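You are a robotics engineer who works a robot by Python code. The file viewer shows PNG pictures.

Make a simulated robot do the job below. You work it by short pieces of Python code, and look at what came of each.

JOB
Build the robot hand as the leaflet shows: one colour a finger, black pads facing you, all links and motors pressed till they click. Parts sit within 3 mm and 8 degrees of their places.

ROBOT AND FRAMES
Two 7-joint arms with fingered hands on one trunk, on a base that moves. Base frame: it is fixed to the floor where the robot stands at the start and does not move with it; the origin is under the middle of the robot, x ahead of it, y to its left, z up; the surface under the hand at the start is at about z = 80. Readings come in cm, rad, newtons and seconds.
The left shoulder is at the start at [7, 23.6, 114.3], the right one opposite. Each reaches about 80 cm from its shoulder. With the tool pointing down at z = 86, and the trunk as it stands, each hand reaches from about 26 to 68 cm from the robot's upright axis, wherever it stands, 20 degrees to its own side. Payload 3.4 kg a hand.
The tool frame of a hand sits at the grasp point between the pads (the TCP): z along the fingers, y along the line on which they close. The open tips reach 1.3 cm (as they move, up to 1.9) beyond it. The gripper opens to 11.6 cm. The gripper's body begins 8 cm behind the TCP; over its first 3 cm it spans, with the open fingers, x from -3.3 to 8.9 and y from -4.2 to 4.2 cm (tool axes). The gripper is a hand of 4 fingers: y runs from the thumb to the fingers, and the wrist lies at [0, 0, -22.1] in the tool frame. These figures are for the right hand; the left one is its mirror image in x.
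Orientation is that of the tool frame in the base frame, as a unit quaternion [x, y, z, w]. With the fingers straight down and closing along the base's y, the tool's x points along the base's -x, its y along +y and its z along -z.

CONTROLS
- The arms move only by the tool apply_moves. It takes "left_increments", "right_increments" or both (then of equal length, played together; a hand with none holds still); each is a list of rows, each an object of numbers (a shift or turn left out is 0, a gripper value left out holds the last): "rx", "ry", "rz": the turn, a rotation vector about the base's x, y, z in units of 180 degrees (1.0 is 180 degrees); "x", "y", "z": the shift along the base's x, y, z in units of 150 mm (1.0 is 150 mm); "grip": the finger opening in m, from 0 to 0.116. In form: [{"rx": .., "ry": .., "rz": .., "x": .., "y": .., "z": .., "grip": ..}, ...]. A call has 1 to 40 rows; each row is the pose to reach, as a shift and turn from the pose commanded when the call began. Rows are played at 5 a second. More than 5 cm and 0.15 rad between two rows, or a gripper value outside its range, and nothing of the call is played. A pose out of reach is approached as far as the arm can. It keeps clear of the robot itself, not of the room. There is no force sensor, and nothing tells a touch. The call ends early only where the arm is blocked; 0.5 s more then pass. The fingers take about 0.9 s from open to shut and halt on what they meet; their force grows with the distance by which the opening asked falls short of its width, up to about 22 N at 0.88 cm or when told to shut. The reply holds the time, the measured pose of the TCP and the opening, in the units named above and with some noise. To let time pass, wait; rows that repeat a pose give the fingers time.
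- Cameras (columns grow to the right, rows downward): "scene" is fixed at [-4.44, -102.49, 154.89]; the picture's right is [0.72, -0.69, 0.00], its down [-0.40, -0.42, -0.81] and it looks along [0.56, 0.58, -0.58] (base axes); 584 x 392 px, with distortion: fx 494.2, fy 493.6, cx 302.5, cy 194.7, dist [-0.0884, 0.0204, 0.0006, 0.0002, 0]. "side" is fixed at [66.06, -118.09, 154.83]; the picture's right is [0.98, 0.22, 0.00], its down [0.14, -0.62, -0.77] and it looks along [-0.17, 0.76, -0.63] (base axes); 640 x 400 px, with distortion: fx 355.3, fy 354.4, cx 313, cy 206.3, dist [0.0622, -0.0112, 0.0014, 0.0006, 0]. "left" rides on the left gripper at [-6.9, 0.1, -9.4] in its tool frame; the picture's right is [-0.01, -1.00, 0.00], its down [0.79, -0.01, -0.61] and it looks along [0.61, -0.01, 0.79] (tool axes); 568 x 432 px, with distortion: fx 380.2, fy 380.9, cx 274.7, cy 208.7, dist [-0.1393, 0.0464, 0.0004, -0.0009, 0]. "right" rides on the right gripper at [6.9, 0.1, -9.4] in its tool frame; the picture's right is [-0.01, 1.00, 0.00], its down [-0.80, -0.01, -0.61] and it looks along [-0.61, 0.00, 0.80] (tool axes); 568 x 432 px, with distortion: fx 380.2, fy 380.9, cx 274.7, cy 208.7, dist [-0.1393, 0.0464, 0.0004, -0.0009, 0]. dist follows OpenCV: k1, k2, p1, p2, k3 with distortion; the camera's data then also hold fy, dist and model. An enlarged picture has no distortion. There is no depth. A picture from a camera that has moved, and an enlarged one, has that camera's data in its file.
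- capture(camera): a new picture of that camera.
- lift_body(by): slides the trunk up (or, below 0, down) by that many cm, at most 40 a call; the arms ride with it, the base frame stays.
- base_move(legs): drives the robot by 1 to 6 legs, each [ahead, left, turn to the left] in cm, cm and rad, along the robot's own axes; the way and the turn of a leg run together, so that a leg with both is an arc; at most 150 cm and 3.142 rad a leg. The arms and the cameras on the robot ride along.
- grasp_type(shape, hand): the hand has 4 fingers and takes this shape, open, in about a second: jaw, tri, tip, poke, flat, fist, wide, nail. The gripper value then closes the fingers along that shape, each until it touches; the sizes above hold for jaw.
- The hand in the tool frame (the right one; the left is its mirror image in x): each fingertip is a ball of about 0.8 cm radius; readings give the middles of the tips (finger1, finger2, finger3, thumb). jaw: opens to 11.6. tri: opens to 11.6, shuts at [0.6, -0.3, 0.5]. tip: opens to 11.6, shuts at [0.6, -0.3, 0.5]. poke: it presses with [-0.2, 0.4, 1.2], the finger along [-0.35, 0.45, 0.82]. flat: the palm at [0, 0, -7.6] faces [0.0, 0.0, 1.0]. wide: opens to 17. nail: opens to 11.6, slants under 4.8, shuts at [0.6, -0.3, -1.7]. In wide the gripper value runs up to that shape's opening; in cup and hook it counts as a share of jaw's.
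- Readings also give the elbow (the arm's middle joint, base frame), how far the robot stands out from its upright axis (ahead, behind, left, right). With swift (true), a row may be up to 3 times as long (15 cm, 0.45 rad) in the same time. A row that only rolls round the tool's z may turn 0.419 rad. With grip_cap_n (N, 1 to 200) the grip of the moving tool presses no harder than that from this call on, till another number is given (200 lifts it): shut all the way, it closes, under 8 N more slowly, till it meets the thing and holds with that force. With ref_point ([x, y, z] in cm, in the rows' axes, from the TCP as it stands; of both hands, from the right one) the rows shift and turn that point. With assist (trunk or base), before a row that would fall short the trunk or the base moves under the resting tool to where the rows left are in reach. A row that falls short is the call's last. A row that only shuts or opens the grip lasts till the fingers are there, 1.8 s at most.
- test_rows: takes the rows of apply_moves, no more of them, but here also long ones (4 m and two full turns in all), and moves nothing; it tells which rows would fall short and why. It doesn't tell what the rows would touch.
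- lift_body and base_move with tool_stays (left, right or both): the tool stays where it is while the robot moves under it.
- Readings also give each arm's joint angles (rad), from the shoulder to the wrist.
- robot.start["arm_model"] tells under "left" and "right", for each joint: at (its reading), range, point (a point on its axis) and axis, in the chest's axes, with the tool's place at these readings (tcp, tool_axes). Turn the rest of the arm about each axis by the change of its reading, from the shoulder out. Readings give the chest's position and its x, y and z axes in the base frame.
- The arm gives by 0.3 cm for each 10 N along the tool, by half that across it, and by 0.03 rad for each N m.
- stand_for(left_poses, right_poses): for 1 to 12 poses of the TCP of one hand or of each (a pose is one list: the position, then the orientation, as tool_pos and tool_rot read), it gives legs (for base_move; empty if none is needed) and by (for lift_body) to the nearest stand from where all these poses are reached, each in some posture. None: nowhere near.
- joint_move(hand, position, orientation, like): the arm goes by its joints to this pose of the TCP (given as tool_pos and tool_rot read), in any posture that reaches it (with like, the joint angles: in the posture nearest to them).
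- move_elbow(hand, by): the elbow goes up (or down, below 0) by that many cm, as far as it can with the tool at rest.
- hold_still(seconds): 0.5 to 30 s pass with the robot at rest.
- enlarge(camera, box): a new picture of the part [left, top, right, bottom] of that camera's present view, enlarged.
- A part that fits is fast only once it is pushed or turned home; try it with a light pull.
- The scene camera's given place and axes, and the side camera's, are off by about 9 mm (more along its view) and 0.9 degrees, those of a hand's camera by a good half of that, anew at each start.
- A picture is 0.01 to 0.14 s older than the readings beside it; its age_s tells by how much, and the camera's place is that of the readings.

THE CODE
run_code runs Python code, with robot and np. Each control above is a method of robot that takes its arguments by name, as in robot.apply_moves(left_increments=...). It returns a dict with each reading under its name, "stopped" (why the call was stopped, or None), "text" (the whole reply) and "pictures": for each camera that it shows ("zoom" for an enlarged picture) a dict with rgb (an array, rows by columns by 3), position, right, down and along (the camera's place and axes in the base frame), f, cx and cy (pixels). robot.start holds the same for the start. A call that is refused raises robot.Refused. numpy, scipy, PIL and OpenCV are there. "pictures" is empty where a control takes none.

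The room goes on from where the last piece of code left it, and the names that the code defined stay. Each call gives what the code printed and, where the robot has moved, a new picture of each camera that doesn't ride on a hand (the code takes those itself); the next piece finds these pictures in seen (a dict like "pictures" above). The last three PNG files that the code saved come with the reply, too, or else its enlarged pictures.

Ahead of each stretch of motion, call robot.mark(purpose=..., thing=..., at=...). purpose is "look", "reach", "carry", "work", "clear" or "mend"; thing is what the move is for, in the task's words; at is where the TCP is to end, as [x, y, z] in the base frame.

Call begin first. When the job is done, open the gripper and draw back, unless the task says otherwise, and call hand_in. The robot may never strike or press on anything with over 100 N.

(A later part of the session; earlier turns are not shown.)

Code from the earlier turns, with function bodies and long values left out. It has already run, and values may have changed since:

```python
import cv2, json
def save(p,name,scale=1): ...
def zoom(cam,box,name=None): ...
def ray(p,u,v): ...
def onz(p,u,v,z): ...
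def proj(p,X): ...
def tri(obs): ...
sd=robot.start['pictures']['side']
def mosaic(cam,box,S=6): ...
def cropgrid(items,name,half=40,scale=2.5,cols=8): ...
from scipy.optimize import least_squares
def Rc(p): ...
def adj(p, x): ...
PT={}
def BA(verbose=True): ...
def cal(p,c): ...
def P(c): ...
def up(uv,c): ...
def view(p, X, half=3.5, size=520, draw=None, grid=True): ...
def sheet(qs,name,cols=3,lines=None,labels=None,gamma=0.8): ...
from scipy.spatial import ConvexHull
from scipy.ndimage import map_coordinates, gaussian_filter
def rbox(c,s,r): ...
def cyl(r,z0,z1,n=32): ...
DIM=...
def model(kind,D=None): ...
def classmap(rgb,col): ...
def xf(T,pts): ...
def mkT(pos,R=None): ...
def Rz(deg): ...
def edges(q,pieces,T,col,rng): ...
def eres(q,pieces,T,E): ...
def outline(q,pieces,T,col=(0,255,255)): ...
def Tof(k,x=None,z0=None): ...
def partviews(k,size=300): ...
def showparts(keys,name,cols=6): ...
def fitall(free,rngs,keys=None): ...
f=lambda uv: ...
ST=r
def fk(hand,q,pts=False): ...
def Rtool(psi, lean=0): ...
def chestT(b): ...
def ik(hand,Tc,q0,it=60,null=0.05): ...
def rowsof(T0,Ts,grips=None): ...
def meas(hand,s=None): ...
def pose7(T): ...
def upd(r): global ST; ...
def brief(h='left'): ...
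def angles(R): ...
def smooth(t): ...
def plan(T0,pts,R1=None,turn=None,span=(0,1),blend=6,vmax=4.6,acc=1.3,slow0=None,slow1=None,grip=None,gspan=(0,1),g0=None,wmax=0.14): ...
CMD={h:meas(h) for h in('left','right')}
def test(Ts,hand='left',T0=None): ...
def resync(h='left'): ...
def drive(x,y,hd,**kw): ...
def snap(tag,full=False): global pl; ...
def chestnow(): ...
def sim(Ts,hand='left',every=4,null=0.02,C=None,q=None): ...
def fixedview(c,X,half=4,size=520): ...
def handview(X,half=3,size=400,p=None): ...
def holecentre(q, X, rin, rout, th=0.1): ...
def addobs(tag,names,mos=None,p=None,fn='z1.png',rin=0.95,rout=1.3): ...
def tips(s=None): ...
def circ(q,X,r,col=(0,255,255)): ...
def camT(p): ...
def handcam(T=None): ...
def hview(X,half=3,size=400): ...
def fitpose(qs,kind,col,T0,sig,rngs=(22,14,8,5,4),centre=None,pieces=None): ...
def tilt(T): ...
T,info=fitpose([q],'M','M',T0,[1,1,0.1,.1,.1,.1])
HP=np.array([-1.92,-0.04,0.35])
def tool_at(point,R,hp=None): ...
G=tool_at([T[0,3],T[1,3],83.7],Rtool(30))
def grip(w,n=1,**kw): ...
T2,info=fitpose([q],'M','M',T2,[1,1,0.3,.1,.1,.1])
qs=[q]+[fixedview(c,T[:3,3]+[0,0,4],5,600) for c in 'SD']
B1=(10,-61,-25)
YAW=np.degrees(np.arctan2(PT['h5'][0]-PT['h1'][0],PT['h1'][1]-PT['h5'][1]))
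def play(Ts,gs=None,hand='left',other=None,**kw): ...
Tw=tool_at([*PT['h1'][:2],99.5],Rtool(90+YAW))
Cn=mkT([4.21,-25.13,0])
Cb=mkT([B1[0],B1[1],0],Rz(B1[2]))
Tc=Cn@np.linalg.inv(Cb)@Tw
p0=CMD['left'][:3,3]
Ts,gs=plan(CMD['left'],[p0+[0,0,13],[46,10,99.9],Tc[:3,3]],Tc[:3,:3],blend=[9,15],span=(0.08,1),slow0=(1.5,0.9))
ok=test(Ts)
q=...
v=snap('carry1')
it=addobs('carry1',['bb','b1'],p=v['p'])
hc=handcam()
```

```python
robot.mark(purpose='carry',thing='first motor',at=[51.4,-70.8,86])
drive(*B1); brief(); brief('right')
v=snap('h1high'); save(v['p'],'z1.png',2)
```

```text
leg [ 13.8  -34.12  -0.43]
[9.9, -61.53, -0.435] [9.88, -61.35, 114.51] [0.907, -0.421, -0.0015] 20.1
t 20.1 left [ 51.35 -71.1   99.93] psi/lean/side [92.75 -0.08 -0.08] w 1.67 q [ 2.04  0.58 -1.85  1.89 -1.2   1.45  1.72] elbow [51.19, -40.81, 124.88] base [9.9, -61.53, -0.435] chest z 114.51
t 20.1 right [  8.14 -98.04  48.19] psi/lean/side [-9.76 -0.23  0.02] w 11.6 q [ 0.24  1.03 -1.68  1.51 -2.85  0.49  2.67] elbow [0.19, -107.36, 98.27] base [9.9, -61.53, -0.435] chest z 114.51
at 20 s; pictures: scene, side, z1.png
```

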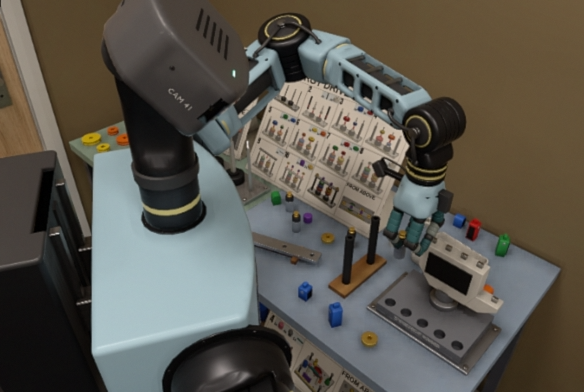

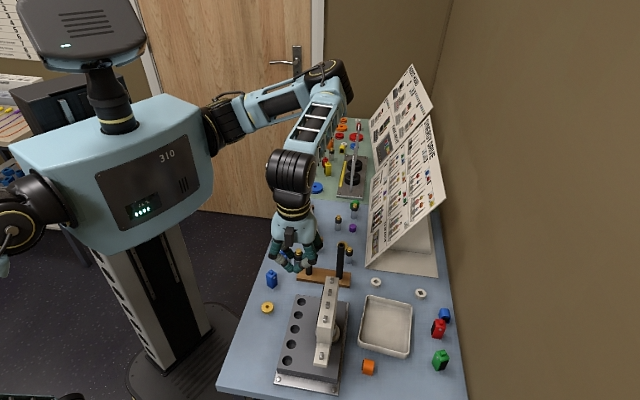

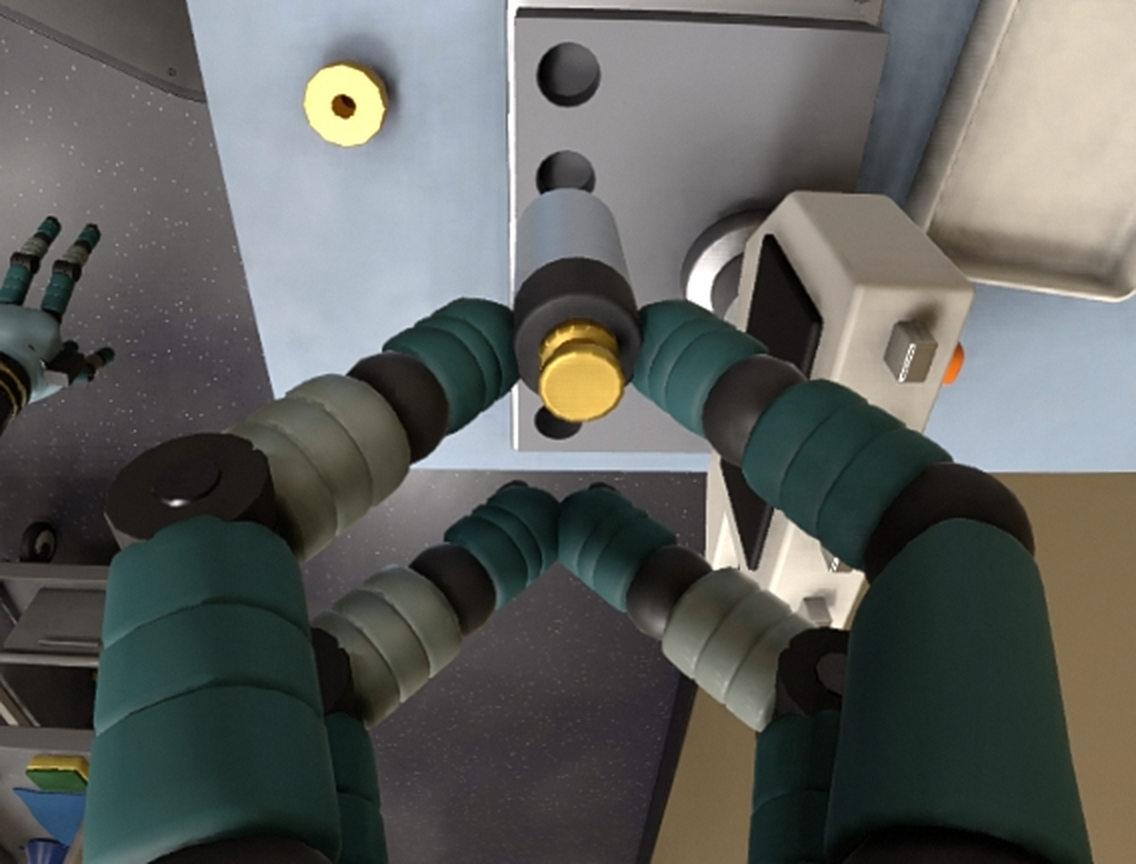

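```python
print('trolley wheel',onz(handcam(),19,272,0),onz(handcam(),50,283,15))
qs=[fixedview(c,[53,-71,100],8,760) for c in 'SD']; FQ=qs
sheet(qs,'z1.png',cols=2,gamma=0.7)
Q2=[view(P(c),[57,-77,89.5],10.5,900) for c in 'SD']
sheet(Q2,'z2.png',cols=2,gamma=0.7)
```

```text
trolley wheel [ -54.55 -186.92    0.  ] [ -29.28 -175.17   15.  ]
at 20 s; pictures: z1.png, z2.png
```

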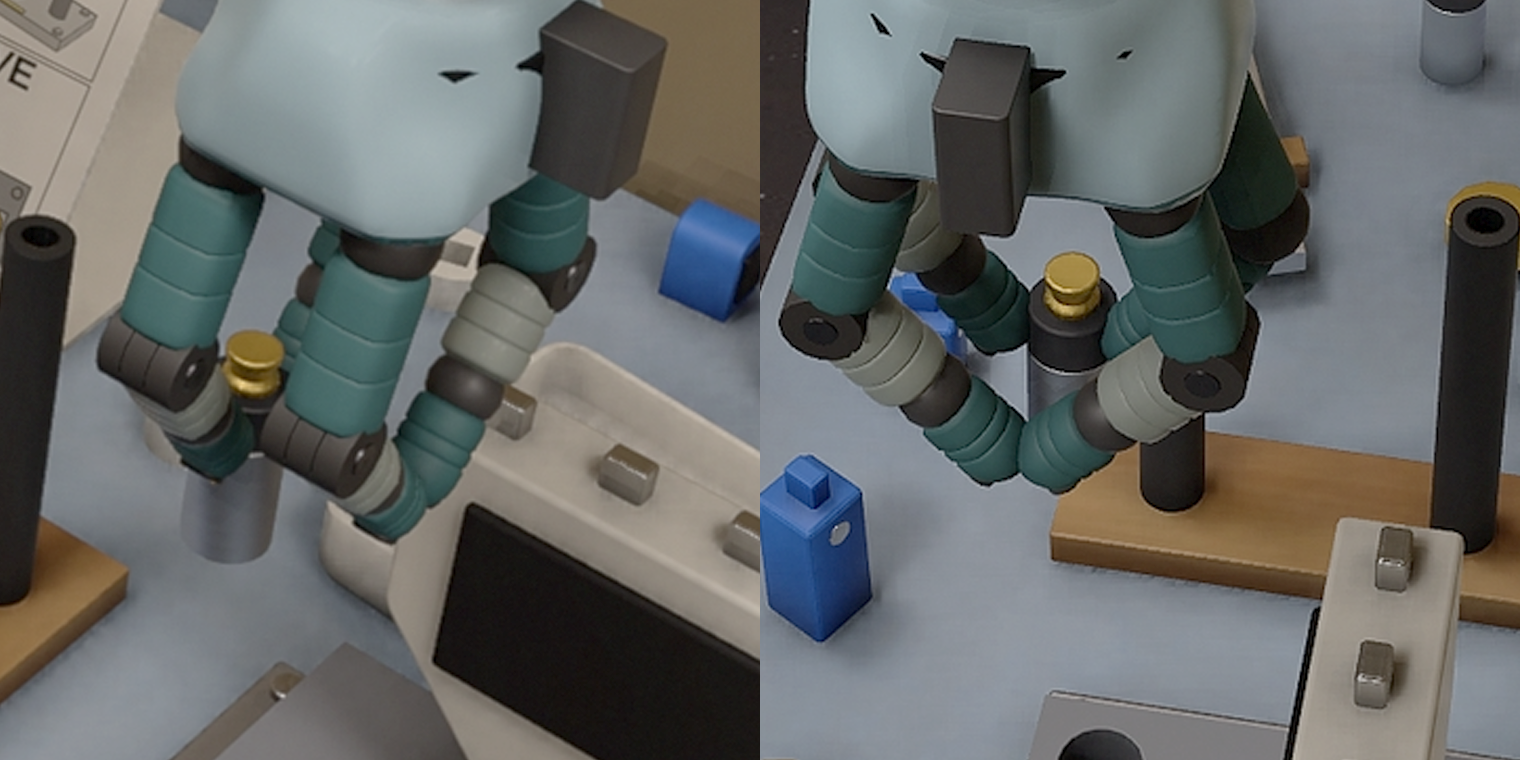

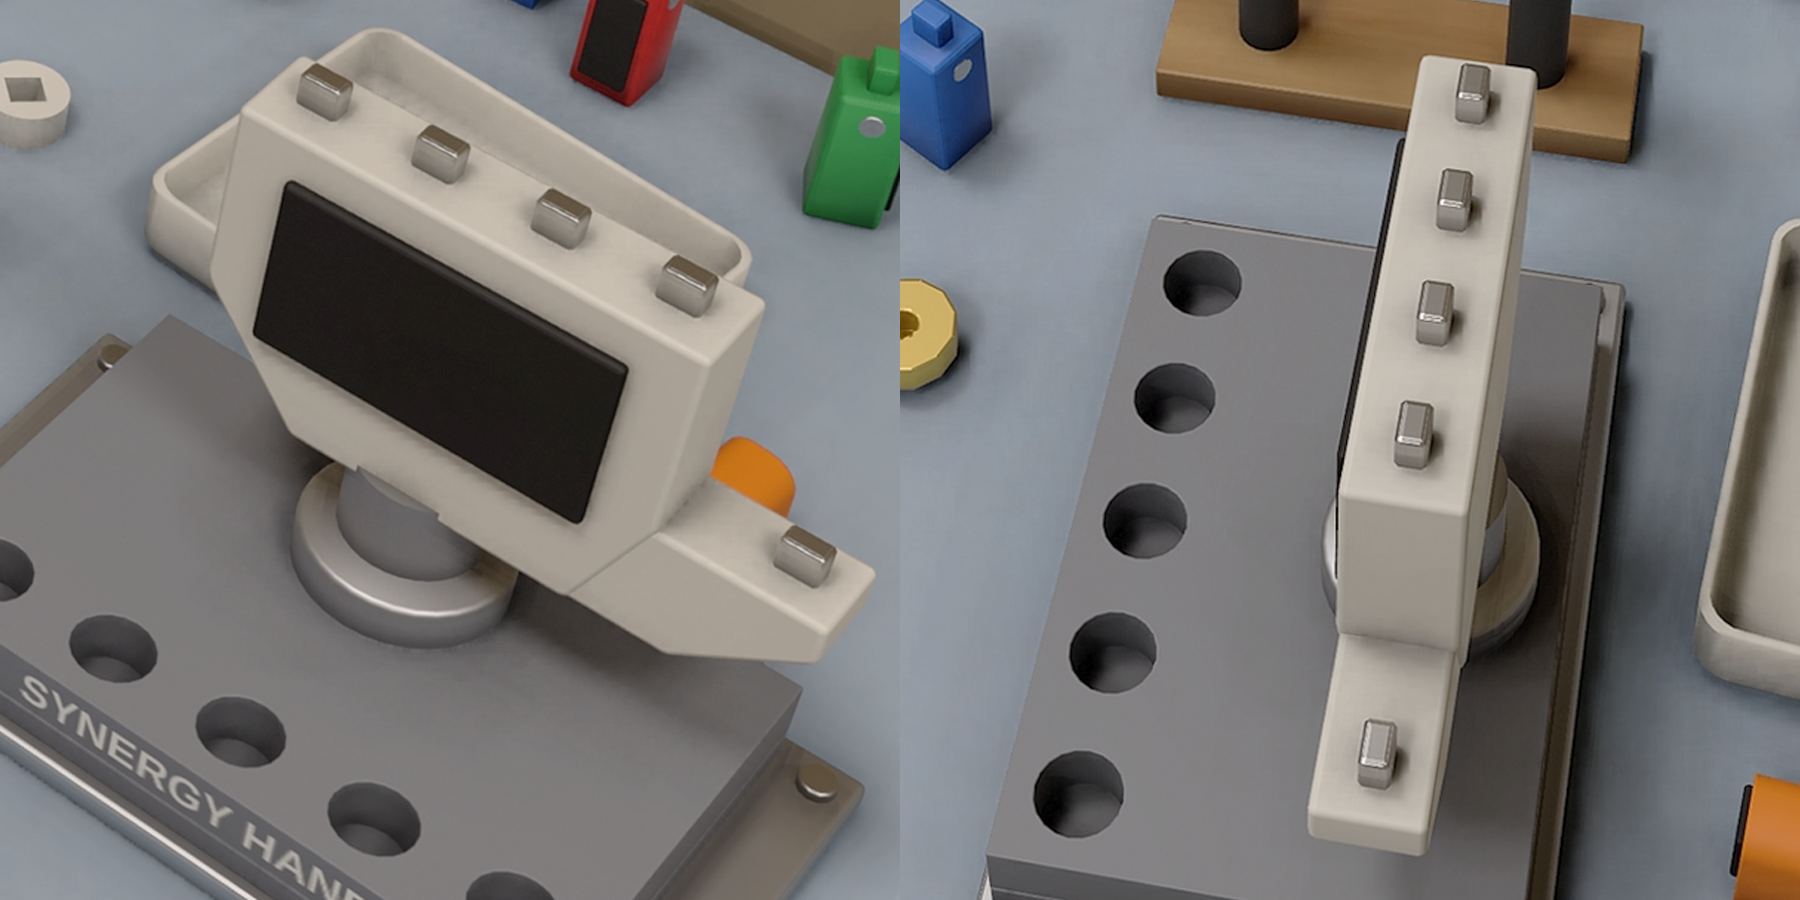

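```python
def T2_(a,b,Q=Q2,off=900): return tri([(Q[0],*a),(Q[1],b[0]-off,b[1])])
PEG=[T2_(a,b)[0] for a,b in zip([(326,78),(443,139),(563,204),(690,272),(806,541)],[(1473,78),(1456,184),(1436,297),(1414,417),(1378,738)])]
print(np.array(PEG))
SO=mkT([*PT['h3'][:2],0],Rz(YAW)); SOi=np.linalg.inv(SO)
print('stand frame pegs',xf(SOi,np.array(PEG)))
for k,(a,b) in dict(tfr=((712,362),(1340,497)),tbr=((764,303),(1468,510)),tfl=((240,110),(1421,57)),padtr=((627,368),(1339,457)),padtl=((287,181),(1396,140)),shelf=((823,632),(1309,820)),shelfb=((874,570),(1428,835))).items():
    X,e=T2_(a,b); print(k,xf(SOi,X),e)
Ti=np.linalg.inv(meas('left'))
for k,(a,b) in dict(f2k=((360,461),(820,331)),f3k=((572,277),(1203,383)),gold=((255,349),(1072,272)),f3d=((465,386),(1105,424))).items():
    X,e=T2_(a,b,FQ,760); print(k,xf(Ti,X),X,e)
print(ST['left_fingertips'])
def ring(c,r,z): 
    t=np.linspace(0,2*np.pi,48); return np.stack([c[0]+r*np.cos(t),c[1]+r*np.sin(t),np.full(48,z)],1)
qs=[view(P(c),PT['h3'],2,500) for c in 'SD']+[hview(PT['h1'],2,500)]
PZ=95.35; ls=[ring(PT[h],1.1,83.15) for h in('h1','h3')]+[(ring(PT[h],1.1,81.35),(255,0,255)) for h in('h1','h3')]
qs+=[view(P(c),PEG[2]-[0,0,.4],1.5,500) for c in 'SD']+[hview(PEG[0]-[0,0,.4],1.5,500)]
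lsd={i:ls for i in range(3)}
for i,j in ((3,2),(4,2),(5,0)): lsd[i]=outline(qs[i],[('c',rbox([0,0,-0.6],[0.68,1.08,1.2],0.12))],mkT(PEG[j],Rz(YAW)))+[(xf(mkT([*PEG[j][:2],PZ],Rz(YAW)),np.array([[-.34,-.54,0],[.34,-.54,0],[.34,.54,0],[-.34,.54,0],[-.34,-.54,0]])),(255,0,255))]
sheet(qs,'z1.png',cols=3,lines=lsd,gamma=0.6)
```

```text
[[ 58.58 -71.13  96.33]
 [ 58.75 -74.19  96.34]
 [ 58.88 -77.24  96.32]
 [ 58.99 -80.33  96.35]
 [ 59.18 -84.48  90.84]]
stand frame pegs [[ 7.2   4.66 96.33]
 [ 7.23  1.59 96.34]
 [ 7.22 -1.46 96.32]
 [ 7.19 -4.55 96.35]
 [ 7.2  -8.71 90.84]]
tfr [ 5.9  -6.01 95.43] [0.03, 0.03]
tbr [ 8.56 -5.87 95.34] [0.05, 0.05]
tfl [ 5.83  5.92 95.35] [0.02, 0.02]
padtr [ 5.61 -4.39 94.32] [0.02, 0.02]
padtl [ 5.52  4.24 94.33] [0.06, 0.06]
shelf [  6.01 -10.05  89.75] [0.1, 0.1]
shelfb [  8.51 -10.    89.77] [0.04, 0.04]
f2k [ 2.78  4.29 -3.46] [ 47.19 -74.09 103.38] [0.01, 0.01]
f3k [ 2.79 -3.5  -3.43] [ 54.97 -73.72 103.36] [0.02, 0.02]
gold [-2.03  0.21 -0.89] [ 51.04 -69.08 100.82] [0.02, 0.02]
f3d [ 2.07 -1.39 -1.19] [ 52.84 -73.11 101.12] [0.13, 0.13]
[[-1.93, 1.44, 0.25], [1.94, 0.64, 0.12], [1.91, -0.48, 0.17], [-1.87, -1.66, 0.38]]
at 20 s; pictures: z1.png
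```

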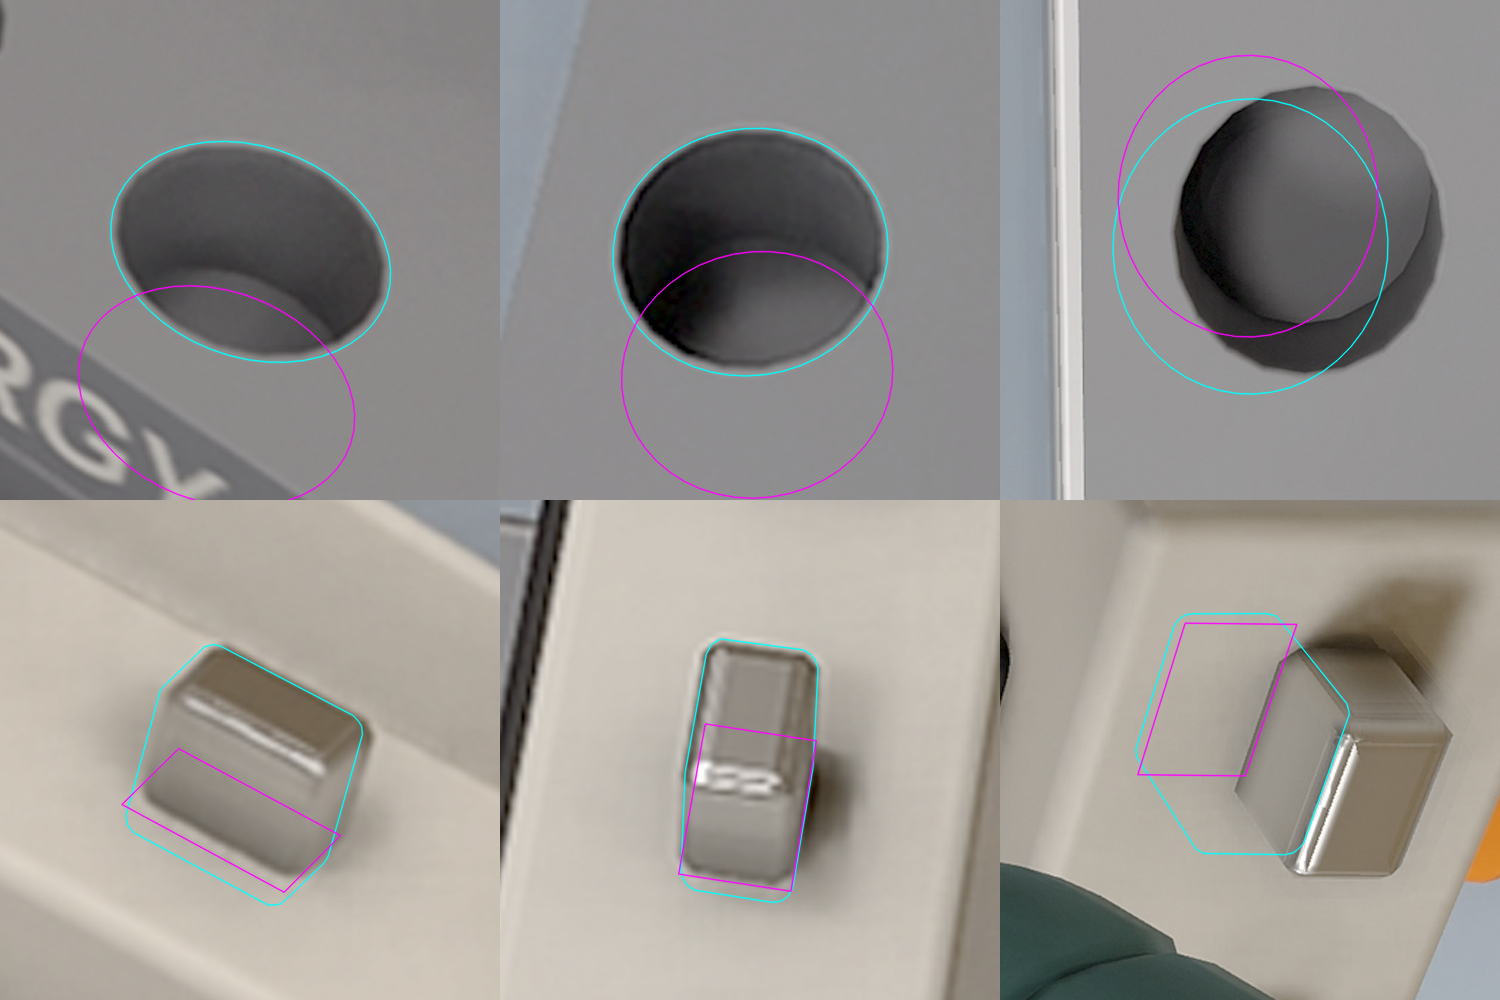

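```python
def fingerpts(tip):
    s=np.sign(tip[1]); b=np.array([2.7,-8.0]); t=np.array([abs(tip[1]),tip[2]]); d=np.linalg.norm(t-b); l1,l2=4.5,5.0
    a=(l1*l1-l2*l2+d*d)/(2*d); h=np.sqrt(max(l1*l1-a*a,0)); u=(t-b)/d; k=b+a*u+h*np.array([u[1],-u[0]])
    return [np.array([tip[0],s*b[0],b[1]]),np.array([tip[0],s*k[0],k[1]]),np.array(tip,float)]
def handballs(tp):
    out=[]
    for tip in tp:
        b,k,t=fingerpts(tip)
        out+=[(b+(k-b)*x,1.1) for x in np.linspace(0,0.85,5)]+[(k+[dx,0,0],1.0) for dx in(-0.35,0,0.35)]+[(k+(t-k)*x,1.02-0.22*x) for x in np.linspace(0.15,1,8)]
    return out
def tipsat(w,w2=None):
    w2=w if w2 is None else w2
    return [[-1.92,w/2+.8,.4],[1.9,w2/2+.8,.4],[1.9,-w2/2-.8,.4],[-1.92,-w/2-.8,.4]]
BODY=[rbox([0,0,-11],[6.6,8.4,7],1.2),rbox([3.9,0,-11],[1.6,1.6,4],0.1),rbox([-7.7,0,-10.9],[3,2.6,3.4],0.3),rbox([-5,0,-11],[4,1,1],0.1),cyl(3.4,-26,-14,12)]
def setocc(q,Ttool,X,extra=(),grow=0.15):
    occ=[]; dX=(np.array(X)-q['position'])@q['along']; hand=np.linalg.norm(q['position']-Ttool[:3,3])<20
    for c,r in handballs(ST['left_fingertips']):
        C=xf(Ttool,c)
        if (C-q['position'])@q['along']<dX+1.0: occ.append(ConvexHull(proj(q,circ(q,C,r+grow)[0][:-1:3])).equations)
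    if not hand:
        for b in BODY: occ.append(ConvexHull(proj(q,xf(Ttool,b))).equations)
    for b in extra:
        if (b.mean(0)-q['position'])@q['along']<dX: occ.append(ConvexHull(proj(q,b)).equations)
    q['_occ']=occ
def edges(q,pieces,T,col,rng):
    if '_g' not in q: q['_g']=cv2.GaussianBlur(q['rgb'].astype(np.float32),(0,0),1.2); q['_c']={}
    def cm(c):
        if c not in q['_c']: q['_c'][c]=classmap(q['_g'],c)
        return q['_c'][c]
    pp=[proj(q,xf(T,v)) for _,v in pieces]; hs=[ConvexHull(p) for p in pp]; out=[]
    camloc=T[:3,:3].T@(q['position']-T[:3,3]); padvis=camloc[0]<-1.3 or col=='M'
    H,W=q['rgb'].shape[:2]
    for n,((c,v),p,h) in enumerate(zip(pieces,pp,hs)):
        vs=h.vertices; a=p[vs]; b=np.roll(a,-1,0); L=np.linalg.norm(b-a,axis=1); cum=np.r_[0,np.cumsum(L)]
        ss=np.arange(2,cum[-1],5.); e=np.searchsorted(cum,ss)-1; t=(ss-cum[e])/L[e]
        pt=a[e]+(b-a)[e]*t[:,None]; d=((b-a)/L[:,None])[e]; nr=np.stack([d[:,1],-d[:,0]],1)
        ok=(pt[:,0]>rng+4)&(pt[:,0]<W-rng-4)&(pt[:,1]>rng+4)&(pt[:,1]<H-rng-4)
        for m,h2 in enumerate(hs):
            if m==n or (c=='k' and padvis and pieces[m][0]!='g') or c=='g': continue
            ok&=~((pt@h2.equations[:,:2].T+h2.equations[:,2]).max(1)<2)
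        if c in 'gk' and col=='M':   # the far lower rims are hidden
            z=v[vs[e],2]*(1-t)+v[np.roll(vs,-1)[e],2]*t
            if c=='g': ok&=z>v[:,2].min()+0.55
        for o in q.get('_occ',[]): ok&=~((pt@o[:,:2].T+o[:,2]).max(1)<3)
        ks=np.arange(-rng-4,rng+4.01,0.5); S=pt[:,None,:]+nr[:,None,:]*ks[None,:,None]
        I=np.stack([map_coordinates(q['_g'][...,ch],[S[...,1],S[...,0]],order=1,mode='nearest') for ch in range(3)],-1)
        g=np.linalg.norm(I[:,10:-6]-I[:,6:-10],axis=2); kk=ks[8:-8]
        if c=='s': sc_=g*np.exp(-0.5*(kk/(0.7*rng))**2)*1.3
        else:
            C=map_coordinates(cm(col if c=='c' else c),[S[...,1],S[...,0]],order=1,mode='nearest'); sc_=g*C[:,:-16]*(1-C[:,16:])
        for i in np.where(ok)[0]:
            j=np.argmax(sc_[i])
            if sc_[i,j]<4 or j==0 or j==len(kk)-1: continue
            lo,hi=max(0,j-4),min(len(kk),j+5); w=np.clip(g[i,lo:hi]-0.6*g[i,lo:hi].max(),0,None); k=(w*kk[lo:hi]).sum()/w.sum()
            out.append((n,vs[e[i]],vs[(e[i]+1)%len(vs)],t[i],*nr[i],*(pt[i]+k*nr[i])))
    return np.array(out).reshape(-1,8)
_model=model
def model(kind,D=None):
    D=D or DIM
    if kind=='M': return [('s',cyl(D['sr'],0.04,D['mb'])),('k',cyl(D['mr'],D['mb'],D['mh'])),('g',cyl(D['gr'],D['mh'],D['gh']))]
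    return _model(kind,D)
DIM.update(sr=0.95,mr=0.97,gr=0.58,gh=5.25,mh=4.28,mb=3.2)
def dots(q):
    if '_E' not in q: return q
    q2=dict(q); im=q['rgb'].copy()
    for e in q['_E']: cv2.circle(im,(int(round(e[6])),int(round(e[7]))),1,(255,0,255),-1)
    q2['rgb']=im; return q2
OFF=np.array([-0.42,0.1,0.0])
def Tmap(): T=meas('left'); T[:3,3]+=OFF; return T
INH=np.linalg.inv(G)@mkT([*(G[:3,3]+G[:3,:3]@[-2.1,-0.09,0])[:2],80.05])
def inhand(kind,col,T0,sig=(.3,.3,.3,4,4,4),half=3.2,rngs=(30,18,10,6,4)):
    h=dict(M=5.2,p=5.5,m=3.9,t=2.8)[kind]; Tt=meas('left'); W=Tt@T0; X=xf(W,np.array([0,0,h/2+0.2])); q=hview(X,half,520); setocc(q,Tt,X,grow=0.1)
    T,info=fitpose([q],kind,col,W,sig,rngs,centre=xf(Tt,HP)); return np.linalg.inv(Tt)@T,q,T,info
def inmap(kind,col,T0,sig=(.4,.4,.4,3,3,3),extra=(),rngs=(20,12,7,4,4)):
    h=dict(M=5.2,p=5.5,m=3.9,t=2.8)[kind]; X=xf(T0,np.array([0,0,h/2-0.5])); qs=[fixedview(c,X,3.6,520) for c in 'SD']
    for q in qs: setocc(q,Tmap(),X,extra)
    T,info=fitpose(qs,kind,col,T0,sig,rngs); return T,qs,info
INH,qh,Th,info=inhand('M','M',INH); print('hand',tilt(Th),info,xf(INH,np.array([0,0,3.7])))
T0=Tmap()@INH; Tm,qs,info=inmap('M','M',T0); print('map',tilt(Tm),info, 'off',xf(Tm,np.array([0,0,3.7]))-xf(Th,np.array([0,0,3.7])))
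sheet([dots(q) for q in qs+[qh]],'z1.png',lines={0:outline(qs[0],model('M'),Tm),1:outline(qs[1],model('M'),Tm),2:outline(qh,model('M'),Th)},gamma=0.7)
for w in (1.6,2.0,3.0,3.6): print(w,fingerpts(tipsat(w)[0])[1],end=' ')
hc=handcam(); o,d=ray(hc,187/2,483/2); o=xf(np.linalg.inv(meas('left')),o); d=meas('left')[:3,:3].T@d; print('f1 knuckle',o+d*(-2.9-o[0])/d[0])
```

```text
hand pos [ 51.35 -68.92  96.12] yaw 64.7 tilt(x,y) [0.8 1.2] [(150, 0.5)] [-2.25 -0.17  0.11]
map pos [ 50.91 -69.19  96.53] yaw 64.6 tilt(x,y) [0.5 5.5] [(29, 1.0), (29, 0.4)] off [-0.46  0.01  0.39]
1.6 [-1.92  4.31 -3.8 ] 2.0 [-1.92  4.44 -3.85] 3.0 [-1.92  4.72 -3.98] 3.6 [-1.92  4.87 -4.06] f1 knuckle [-2.9   4.02 -4.1 ]
at 20 s; pictures: z1.png
```

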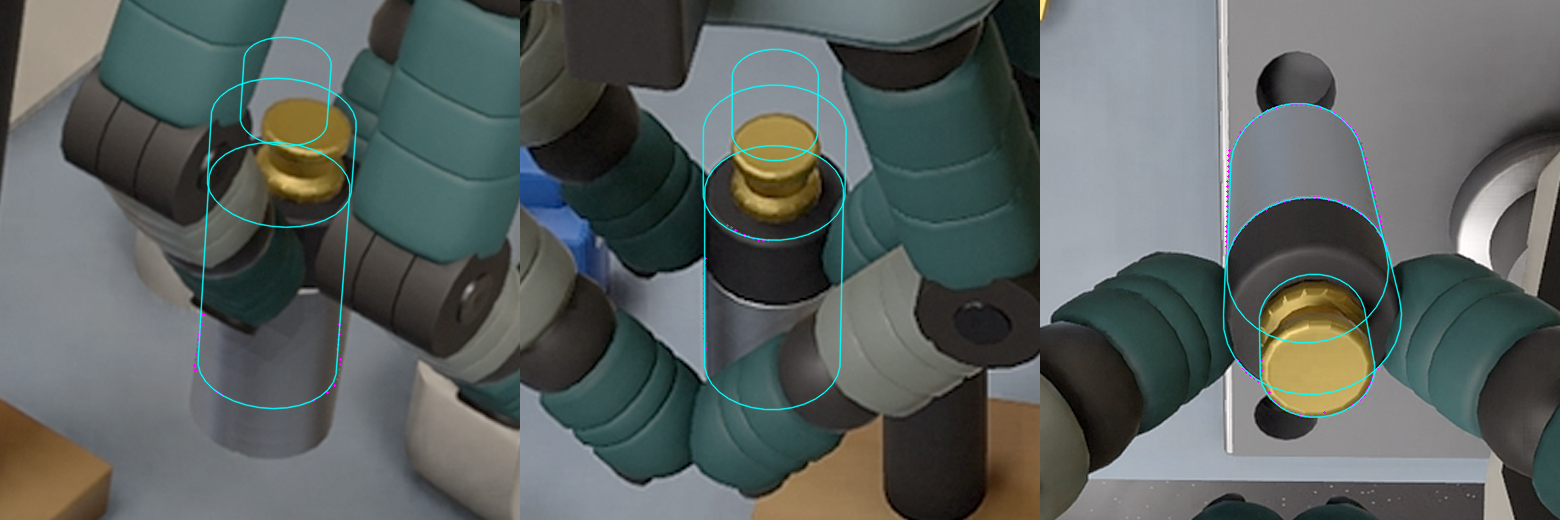

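```python
OFF=np.array([-0.42,0.05,-0.33])
T0=mkT([51.0,-69.1,95.57])
Tm,qs,info=inmap('M','M',T0,rngs=(10,7,4,4)); print('map',tilt(Tm),info)
# motor size from this and from the standing motors
sets=[(qs,Tm)]
for k in ('M3','M4'):
    Tk=mkT([*PT[k][:2],80.0]); qq=[view(P(c),Tk[:3,3]+[0,0,2.6],3.6,520) for c in 'SD']
    Tk,info=fitpose(qq,'M','M',Tk,[.3,.3,.01,.01,.01,.01],rngs=(8,5)); print(k,tilt(Tk),info); sets.append((qq,Tk))
free=['sr','mr','gr','gh','mh','mb']
for _ in range(2):
    Es=[[edges(q,model('M'),T,'M',5) for q in qq] for qq,T in sets]
    def res(x):
        D=dict(DIM); D.update(zip(free,x[:6])); ms=model('M',D); out=[]
        for i,((qq,T),EE) in enumerate(zip(sets,Es)):
            Tn=T.copy(); Tn[:3,3]+=x[6+3*i:9+3*i]*([1,1,1] if i==0 else [1,1,0])
            out+=[eres(q,ms,Tn,E) for q,E in zip(qq,EE)]
        return np.concatenate(out+[x[6:]*0.1])
    s=least_squares(res,np.r_[[DIM[f] for f in free],np.zeros(9)],loss='soft_l1'); DIM.update(zip(free,s.x[:6])); print(s.x)
Tm,qs,info=inmap('M','M',Tm,rngs=(6,4,4)); print('map',tilt(Tm),info)
INH,qh,Th,info=inhand('M','M',INH); print('hand',tilt(Th),info,xf(INH,np.array([0,0,3.7])),'off',xf(Tm,np.array([0,0,3.7]))-xf(Th,np.array([0,0,3.7])))
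sheet([dots(q) for q in qs+[qh]+sets[2][0]],'z1.png',lines={0:outline(qs[0],model('M'),Tm),1:outline(qs[1],model('M'),Tm),2:outline(qh,model('M'),Th),3:outline(sets[2][0][0],model('M'),sets[2][1]),4:outline(sets[2][0][1],model('M'),sets[2][1])},gamma=0.7)
```

```text
map pos [ 50.91 -69.23  95.62] yaw -0.5 tilt(x,y) [1.3 1.6] [(84, 0.8), (84, 1.2)]
M3 pos [ 59.07 -32.17  80.01] yaw 0.0 tilt(x,y) [0. 0.] [(209, 1.9), (176, 1.7)]
M4 pos [ 55.06 -38.79  80.01] yaw -0.0 tilt(x,y) [0. 0.] [(192, 2.0), (196, 1.5)]
[ 0.98  0.99  0.58  5.26  4.29  3.18  0.02  0.02 -0.02  0.02  0.02 -0.    0.02  0.01  0.  ]
[ 0.99  0.99  0.59  5.26  4.3   3.18  0.02  0.03 -0.03  0.02  0.02 -0.    0.02  0.01  0.  ]
map pos [ 50.95 -69.17  95.62] yaw -0.2 tilt(x,y) [0.9 0.9] [(84, 0.3), (82, 0.3)]
hand pos [ 51.36 -69.03  95.94] yaw 64.5 tilt(x,y) [1.  1.2] [(156, 0.2)] [-2.14 -0.18  0.29] off [-0.41 -0.16 -0.32]
at 20 s; pictures: z1.png
```

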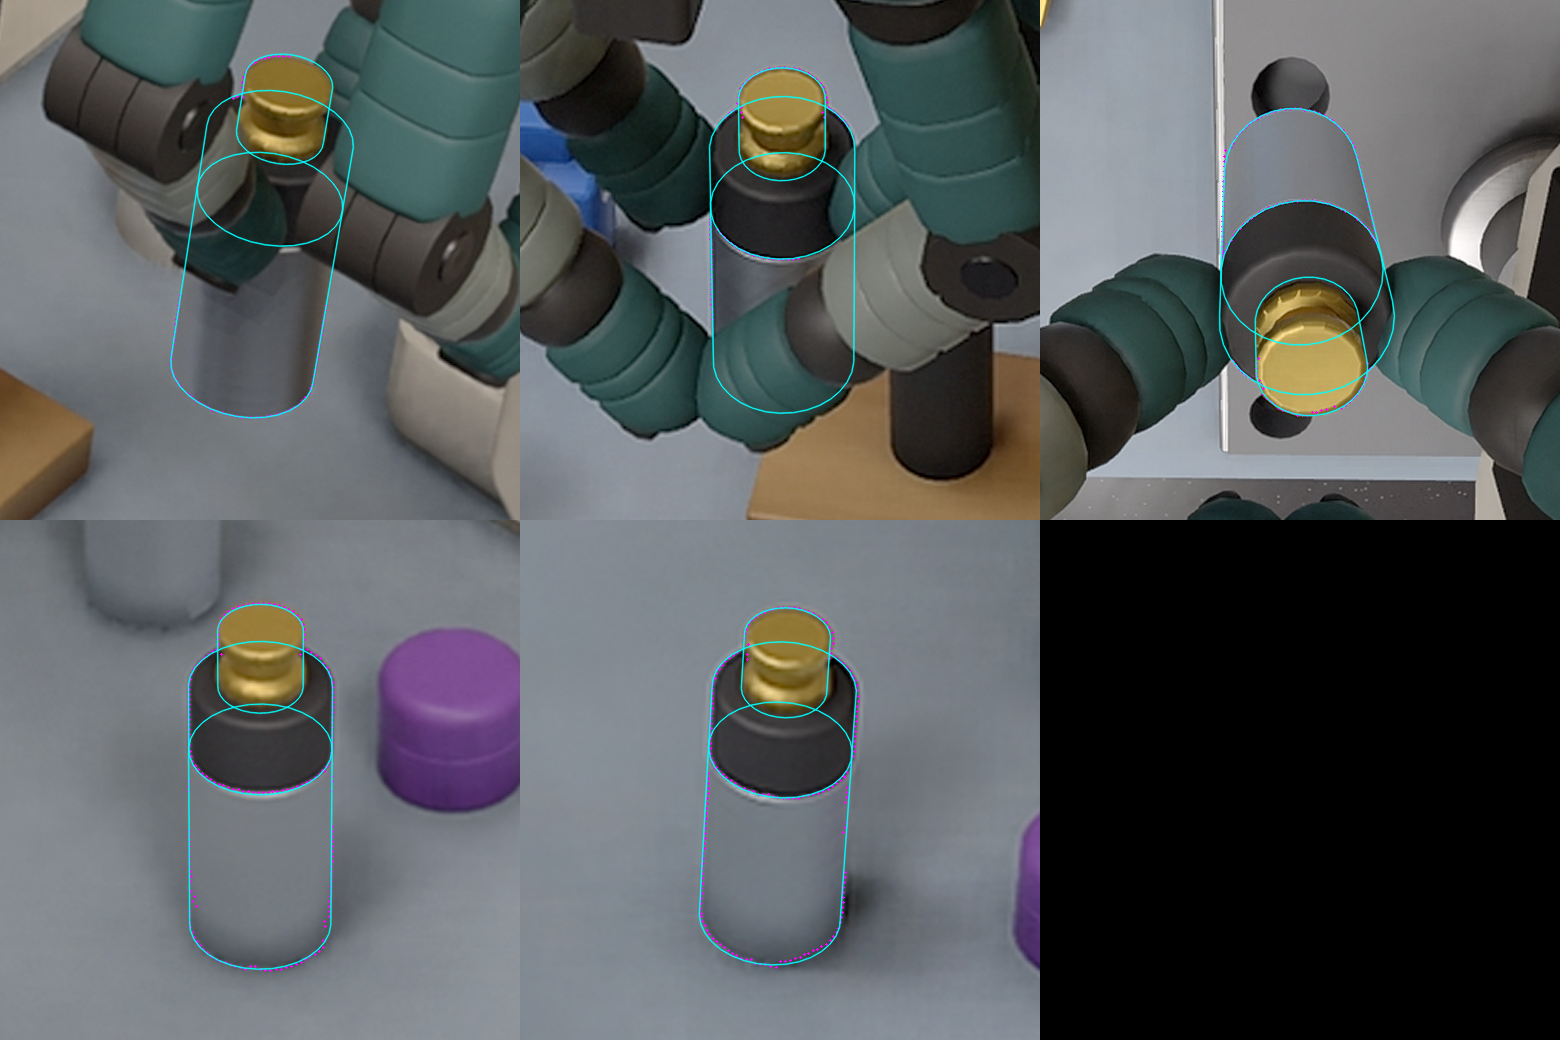

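```python
HOLE=[PT['h%d'%i].copy() for i in range(1,6)]
def setoff(Tm):
    global OFF
    c=np.array([0,0,1.0]); OFF=xf(Tm,c)-xf(meas('left')@INH,c)
def tool_for(pos,yaw=None,psi=None):
    """reading-frame tool pose that puts the held part upright at pos (map), with part yaw or tool psi"""
    if yaw is None:
        T=mkT(pos)@np.linalg.inv(INH); yaw=psi-angles(T[:3,:3])[0]
    T=mkT(pos,Rz(yaw))@np.linalg.inv(INH); T[:3,3]-=OFF; return T
setoff(Tm); resync()
PSM=90+YAW-35
H=tool_for([*HOLE[0][:2],83.75],psi=PSM); print(H[:3,3],angles(H[:3,:3]))
Ts,gs=plan(CMD['left'],[H[:3,3]+[0,0,5],H[:3,3]],H[:3,:3],blend=3,span=(0,0.7),slow1=(1.5,1.0))
robot.mark(purpose='carry',thing='first motor',at=(H[:3,3]-[0,0,2.2]).round(1).tolist())
if test(Ts): play(Ts,gs)
brief()
def measure(kind,col,extra=(),show=True,target=None):
    global INH,Tm,Th,QS
    INH,qh,Th,ih=inhand(kind,col,INH,rngs=(14,8,5,4))
    T0=Th.copy(); T0[:3,3]+=OFF
    Tm,qs,im=inmap(kind,col,T0,extra=extra,sig=(.4,.4,.4,1.0,1.0,1.0)); setoff(Tm); QS=qs+[qh]
    print('hand',tilt(Th),ih,'| map',tilt(Tm),im,'| OFF',OFF,'| in tool',xf(INH,np.array([0,0,2.])))
    if target is not None: print('error to target',Tm[:3,3]-target)
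    if show: sheet([dots(q) for q in QS],'z1.png',lines={i:outline(q,model(kind),Tm if i<2 else Th) for i,q in enumerate(QS)},gamma=0.7)
measure('M','M',target=HOLE[0])
```

```text
[ 50.39 -70.48  88.02] (np.float64(57.545567702866315), np.float64(-1.193452282884537), np.float64(-1.0921726656319433))
9 rows: every row is in reach
t 22.6 left [ 50.27 -70.55  87.89] psi/lean/side [57.37 -1.19 -1.17] w 1.67 q [ 1.81  0.57 -1.96  1.98 -1.51  1.26  1.23] elbow [52.93, -41.57, 119.53] base [9.9, -61.53, -0.435] chest z 114.45
hand pos [ 51.55 -68.89  83.81] yaw 30.6 tilt(x,y) [0.1 0.1] [(156, 0.5)] | map pos [ 51.2  -68.99  83.71] yaw 30.6 tilt(x,y) [0.4 0.3] [(49, 0.4), (38, 0.8)] | OFF [-0.35 -0.09 -0.1 ] | in tool [-2.05 -0.14  2.13]
error to target [-0.09 -0.07  0.56]
at 23 s; pictures: scene, side, z1.png
```

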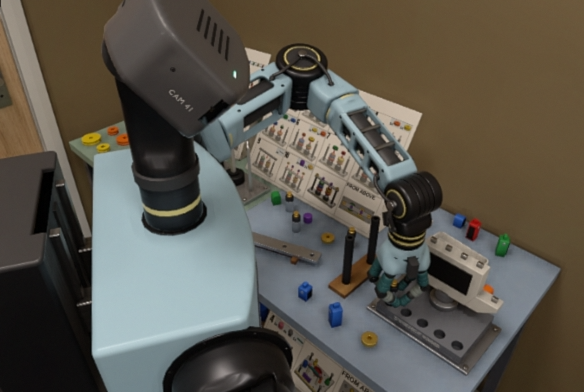

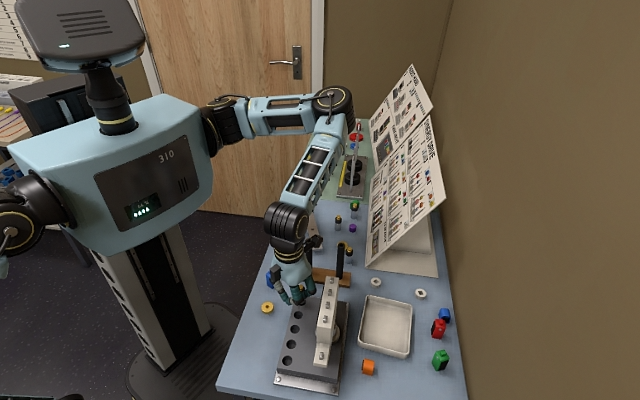

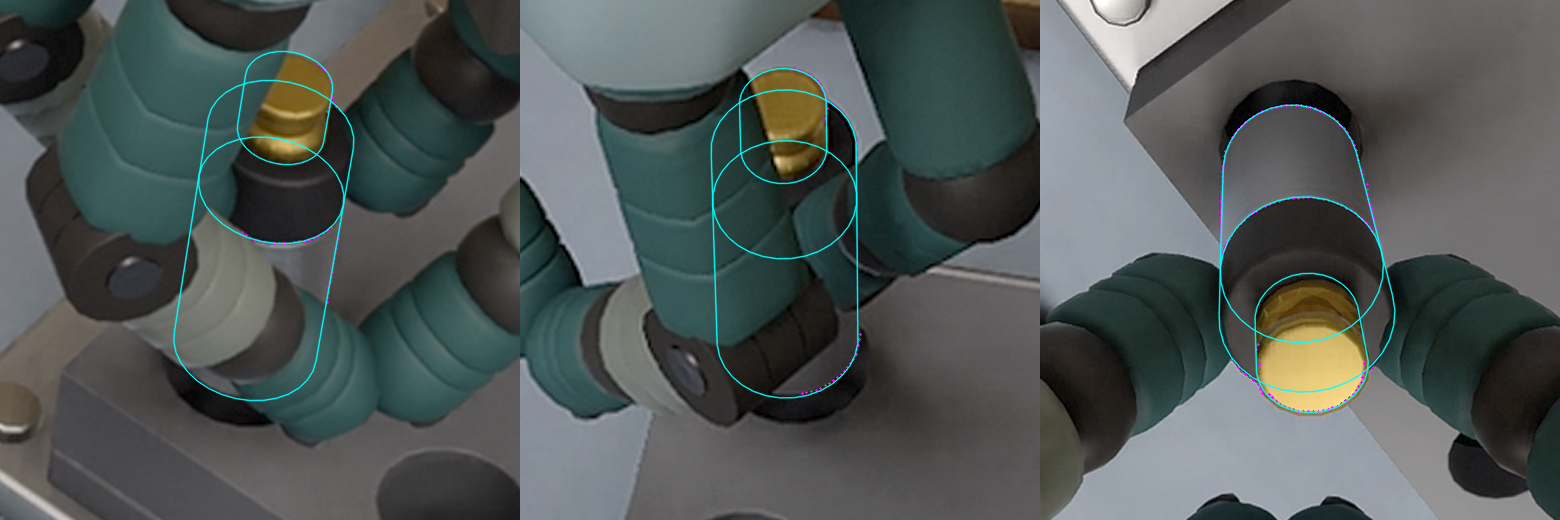

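```python
def fitcurves(q,curves,off0,sig=(.3,.3,.12),rngs=(16,9,5,4),occ=(),dark_inside=True,minstep=5):
    """curves: closed 3D polylines in the map; finds OFF so that (map - OFF) projects on the edges of the hand picture q"""
    g_=cv2.GaussianBlur(q['rgb'].astype(np.float32),(0,0),1.2); H,W=g_.shape[:2]; x=np.array(off0,float)
    for rng in rngs:
        XS=[];NS=[];PS=[]
        for c in curves:
            pt=proj(q,c-x); d=np.roll(pt,-1,0)-np.roll(pt,1,0); d/=np.linalg.norm(d,axis=1)[:,None]+1e-9; nr=np.stack([d[:,1],-d[:,0]],1)
            if ((pt-pt.mean(0))*nr).sum()<0: nr=-nr
            ok=(pt[:,0]>rng+4)&(pt[:,0]<W-rng-4)&(pt[:,1]>rng+4)&(pt[:,1]<H-rng-4)
            for o in list(q.get('_occ',[]))+list(occ): ok&=~((pt@o[:,:2].T+o[:,2]).max(1)<rng*0.6+3)
            ks=np.arange(-rng-2,rng+2.01,0.5); S=pt[:,None,:]+nr[:,None,:]*ks[None,:,None]
            I=np.stack([map_coordinates(g_[...,ch],[S[...,1],S[...,0]],order=1,mode='nearest') for ch in range(3)],-1)
            dI=I[:,6:-2]-I[:,2:-6]; g=dI.sum(2)/1.73 if dark_inside else np.linalg.norm(dI,axis=2); kk=ks[4:-4]
            for i in np.where(ok)[0]:
                j=np.argmax(g[i]*np.exp(-0.5*(kk/rng)**2))
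                if g[i,j]<minstep or j in(0,len(kk)-1): continue
                lo,hi=max(0,j-4),min(len(kk),j+5); w=np.clip(g[i,lo:hi]-0.6*g[i,lo:hi].max(),0,None)
                XS.append(c[i]);NS.append(nr[i]);PS.append(pt[i]+nr[i]*(w*kk[lo:hi]).sum()/w.sum())
        if len(XS)<8: return x,0,None
        XS,NS,PS=map(np.array,(XS,NS,PS)); fs=max(1,rng/5)
        def res(y):
            r=((proj(q,XS-y)-PS)*NS).sum(1); return np.r_[0.5*np.sign(r)*fs*np.sqrt(np.log1p((r/fs)**2)),(y-off0)/np.array(sig)]
        x=least_squares(res,x).x
    q['_E']=np.c_[np.zeros((len(PS),6)),PS]
    return x,len(XS),float(np.median(np.abs(((proj(q,XS-x)-PS)*NS).sum(1))).round(2))
RH=1.065
def holecheck(i,free):
    c=np.mean([HOLE[j] for j in free[:2]],0)-OFF; q=hview(c,4.2,800); setocc(q,meas('left'),HOLE[i]+[0,0,-5],grow=0.12)
    W=meas('left')@INH; occ=[ConvexHull(proj(q,xf(W,v))).equations for _,v in model('M')]
    cs=[ring(HOLE[j],RH,HOLE[j][2])[:-1] for j in free]; cs=[np.stack([HOLE[j][0]+RH*np.cos(t),HOLE[j][1]+RH*np.sin(t),np.full(len(t),HOLE[j][2])],1) for j in free for t in [np.arange(100)*2*np.pi/100]]
    x,n,r=fitcurves(q,cs,OFF,occ=occ); print('hand camera OFF',x,n,r,'error to target',W[:3,3]+x-HOLE[i])
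    sheet([dots(q)],'z2.png',cols=1,lines=[c-x for c in cs],gamma=0.7); return x
x=holecheck(0,[0,1,2,3,4])
```

```text
hand camera OFF [-0.34 -0.09 -0.13] 78 0.52 error to target [-0.07 -0.07  0.52]
at 23 s; pictures: z2.png
```

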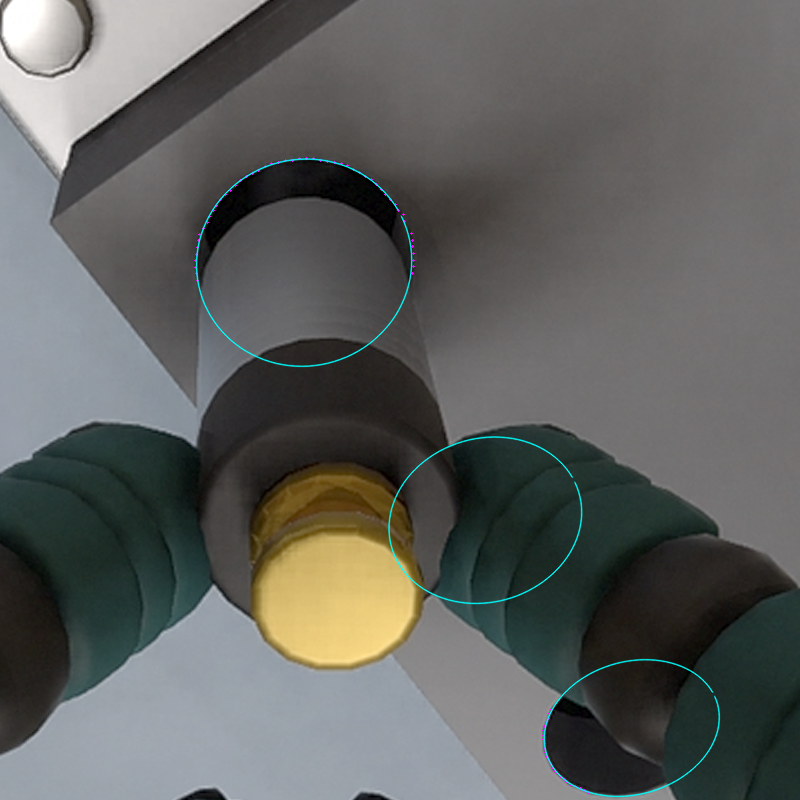

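```python
def shift(ds,gs=None,**kw):
    T0=CMD['left'].copy(); Ts=[]
    for d in ds: T=T0.copy(); T[:3,3]+=d; Ts.append(T)
    return play(Ts,gs,**kw)
def lag(): return meas('left')[:3,3]-CMD['left'][:3,3]
lag0=lag(); e=np.array([0.08,0.07,0]); dzs=-(Tm[2,3]-81.6)
robot.mark(purpose='work',thing='first motor',at=(meas('left')[:3,3]+[0,0,dzs]).round(1).tolist())
shift([e+[0,0,-0.1],e+[0,0,-0.4],e+[0,0,-0.8],e+[0,0,-1.3],e+[0,0,-1.8],e+[0,0,dzs]])
brief(); print('lag',lag()-lag0,ST['left_fingertips'])
measure('M','M',target=HOLE[0])
```

```text
t 24.0 left [ 50.23 -70.5   85.86] psi/lean/side [57.37 -1.13 -1.27] w 1.67 q [ 1.8   0.55 -2.01  1.96 -1.54  1.22  1.24] elbow [52.96, -42.16, 118.54] base [9.9, -61.53, -0.435] chest z 114.29
lag [-0.12 -0.02  0.08] [[-1.93, 1.44, 0.25], [1.94, 0.64, 0.12], [1.91, -0.48, 0.17], [-1.87, -1.66, 0.38]]
hand pos [ 51.48 -68.85  82.  ] yaw 31.8 tilt(x,y) [1.3 1.3] [(127, 0.5)] | map pos [ 51.04 -69.09  81.81] yaw 31.7 tilt(x,y) [3.1 0.9] [(53, 0.5), (30, 1.5)] | OFF [-0.41 -0.25 -0.19] | in tool [-2.1  -0.14  1.91]
error to target [-0.24 -0.18 -1.35]
at 24 s; pictures: scene, side, z1.png
```

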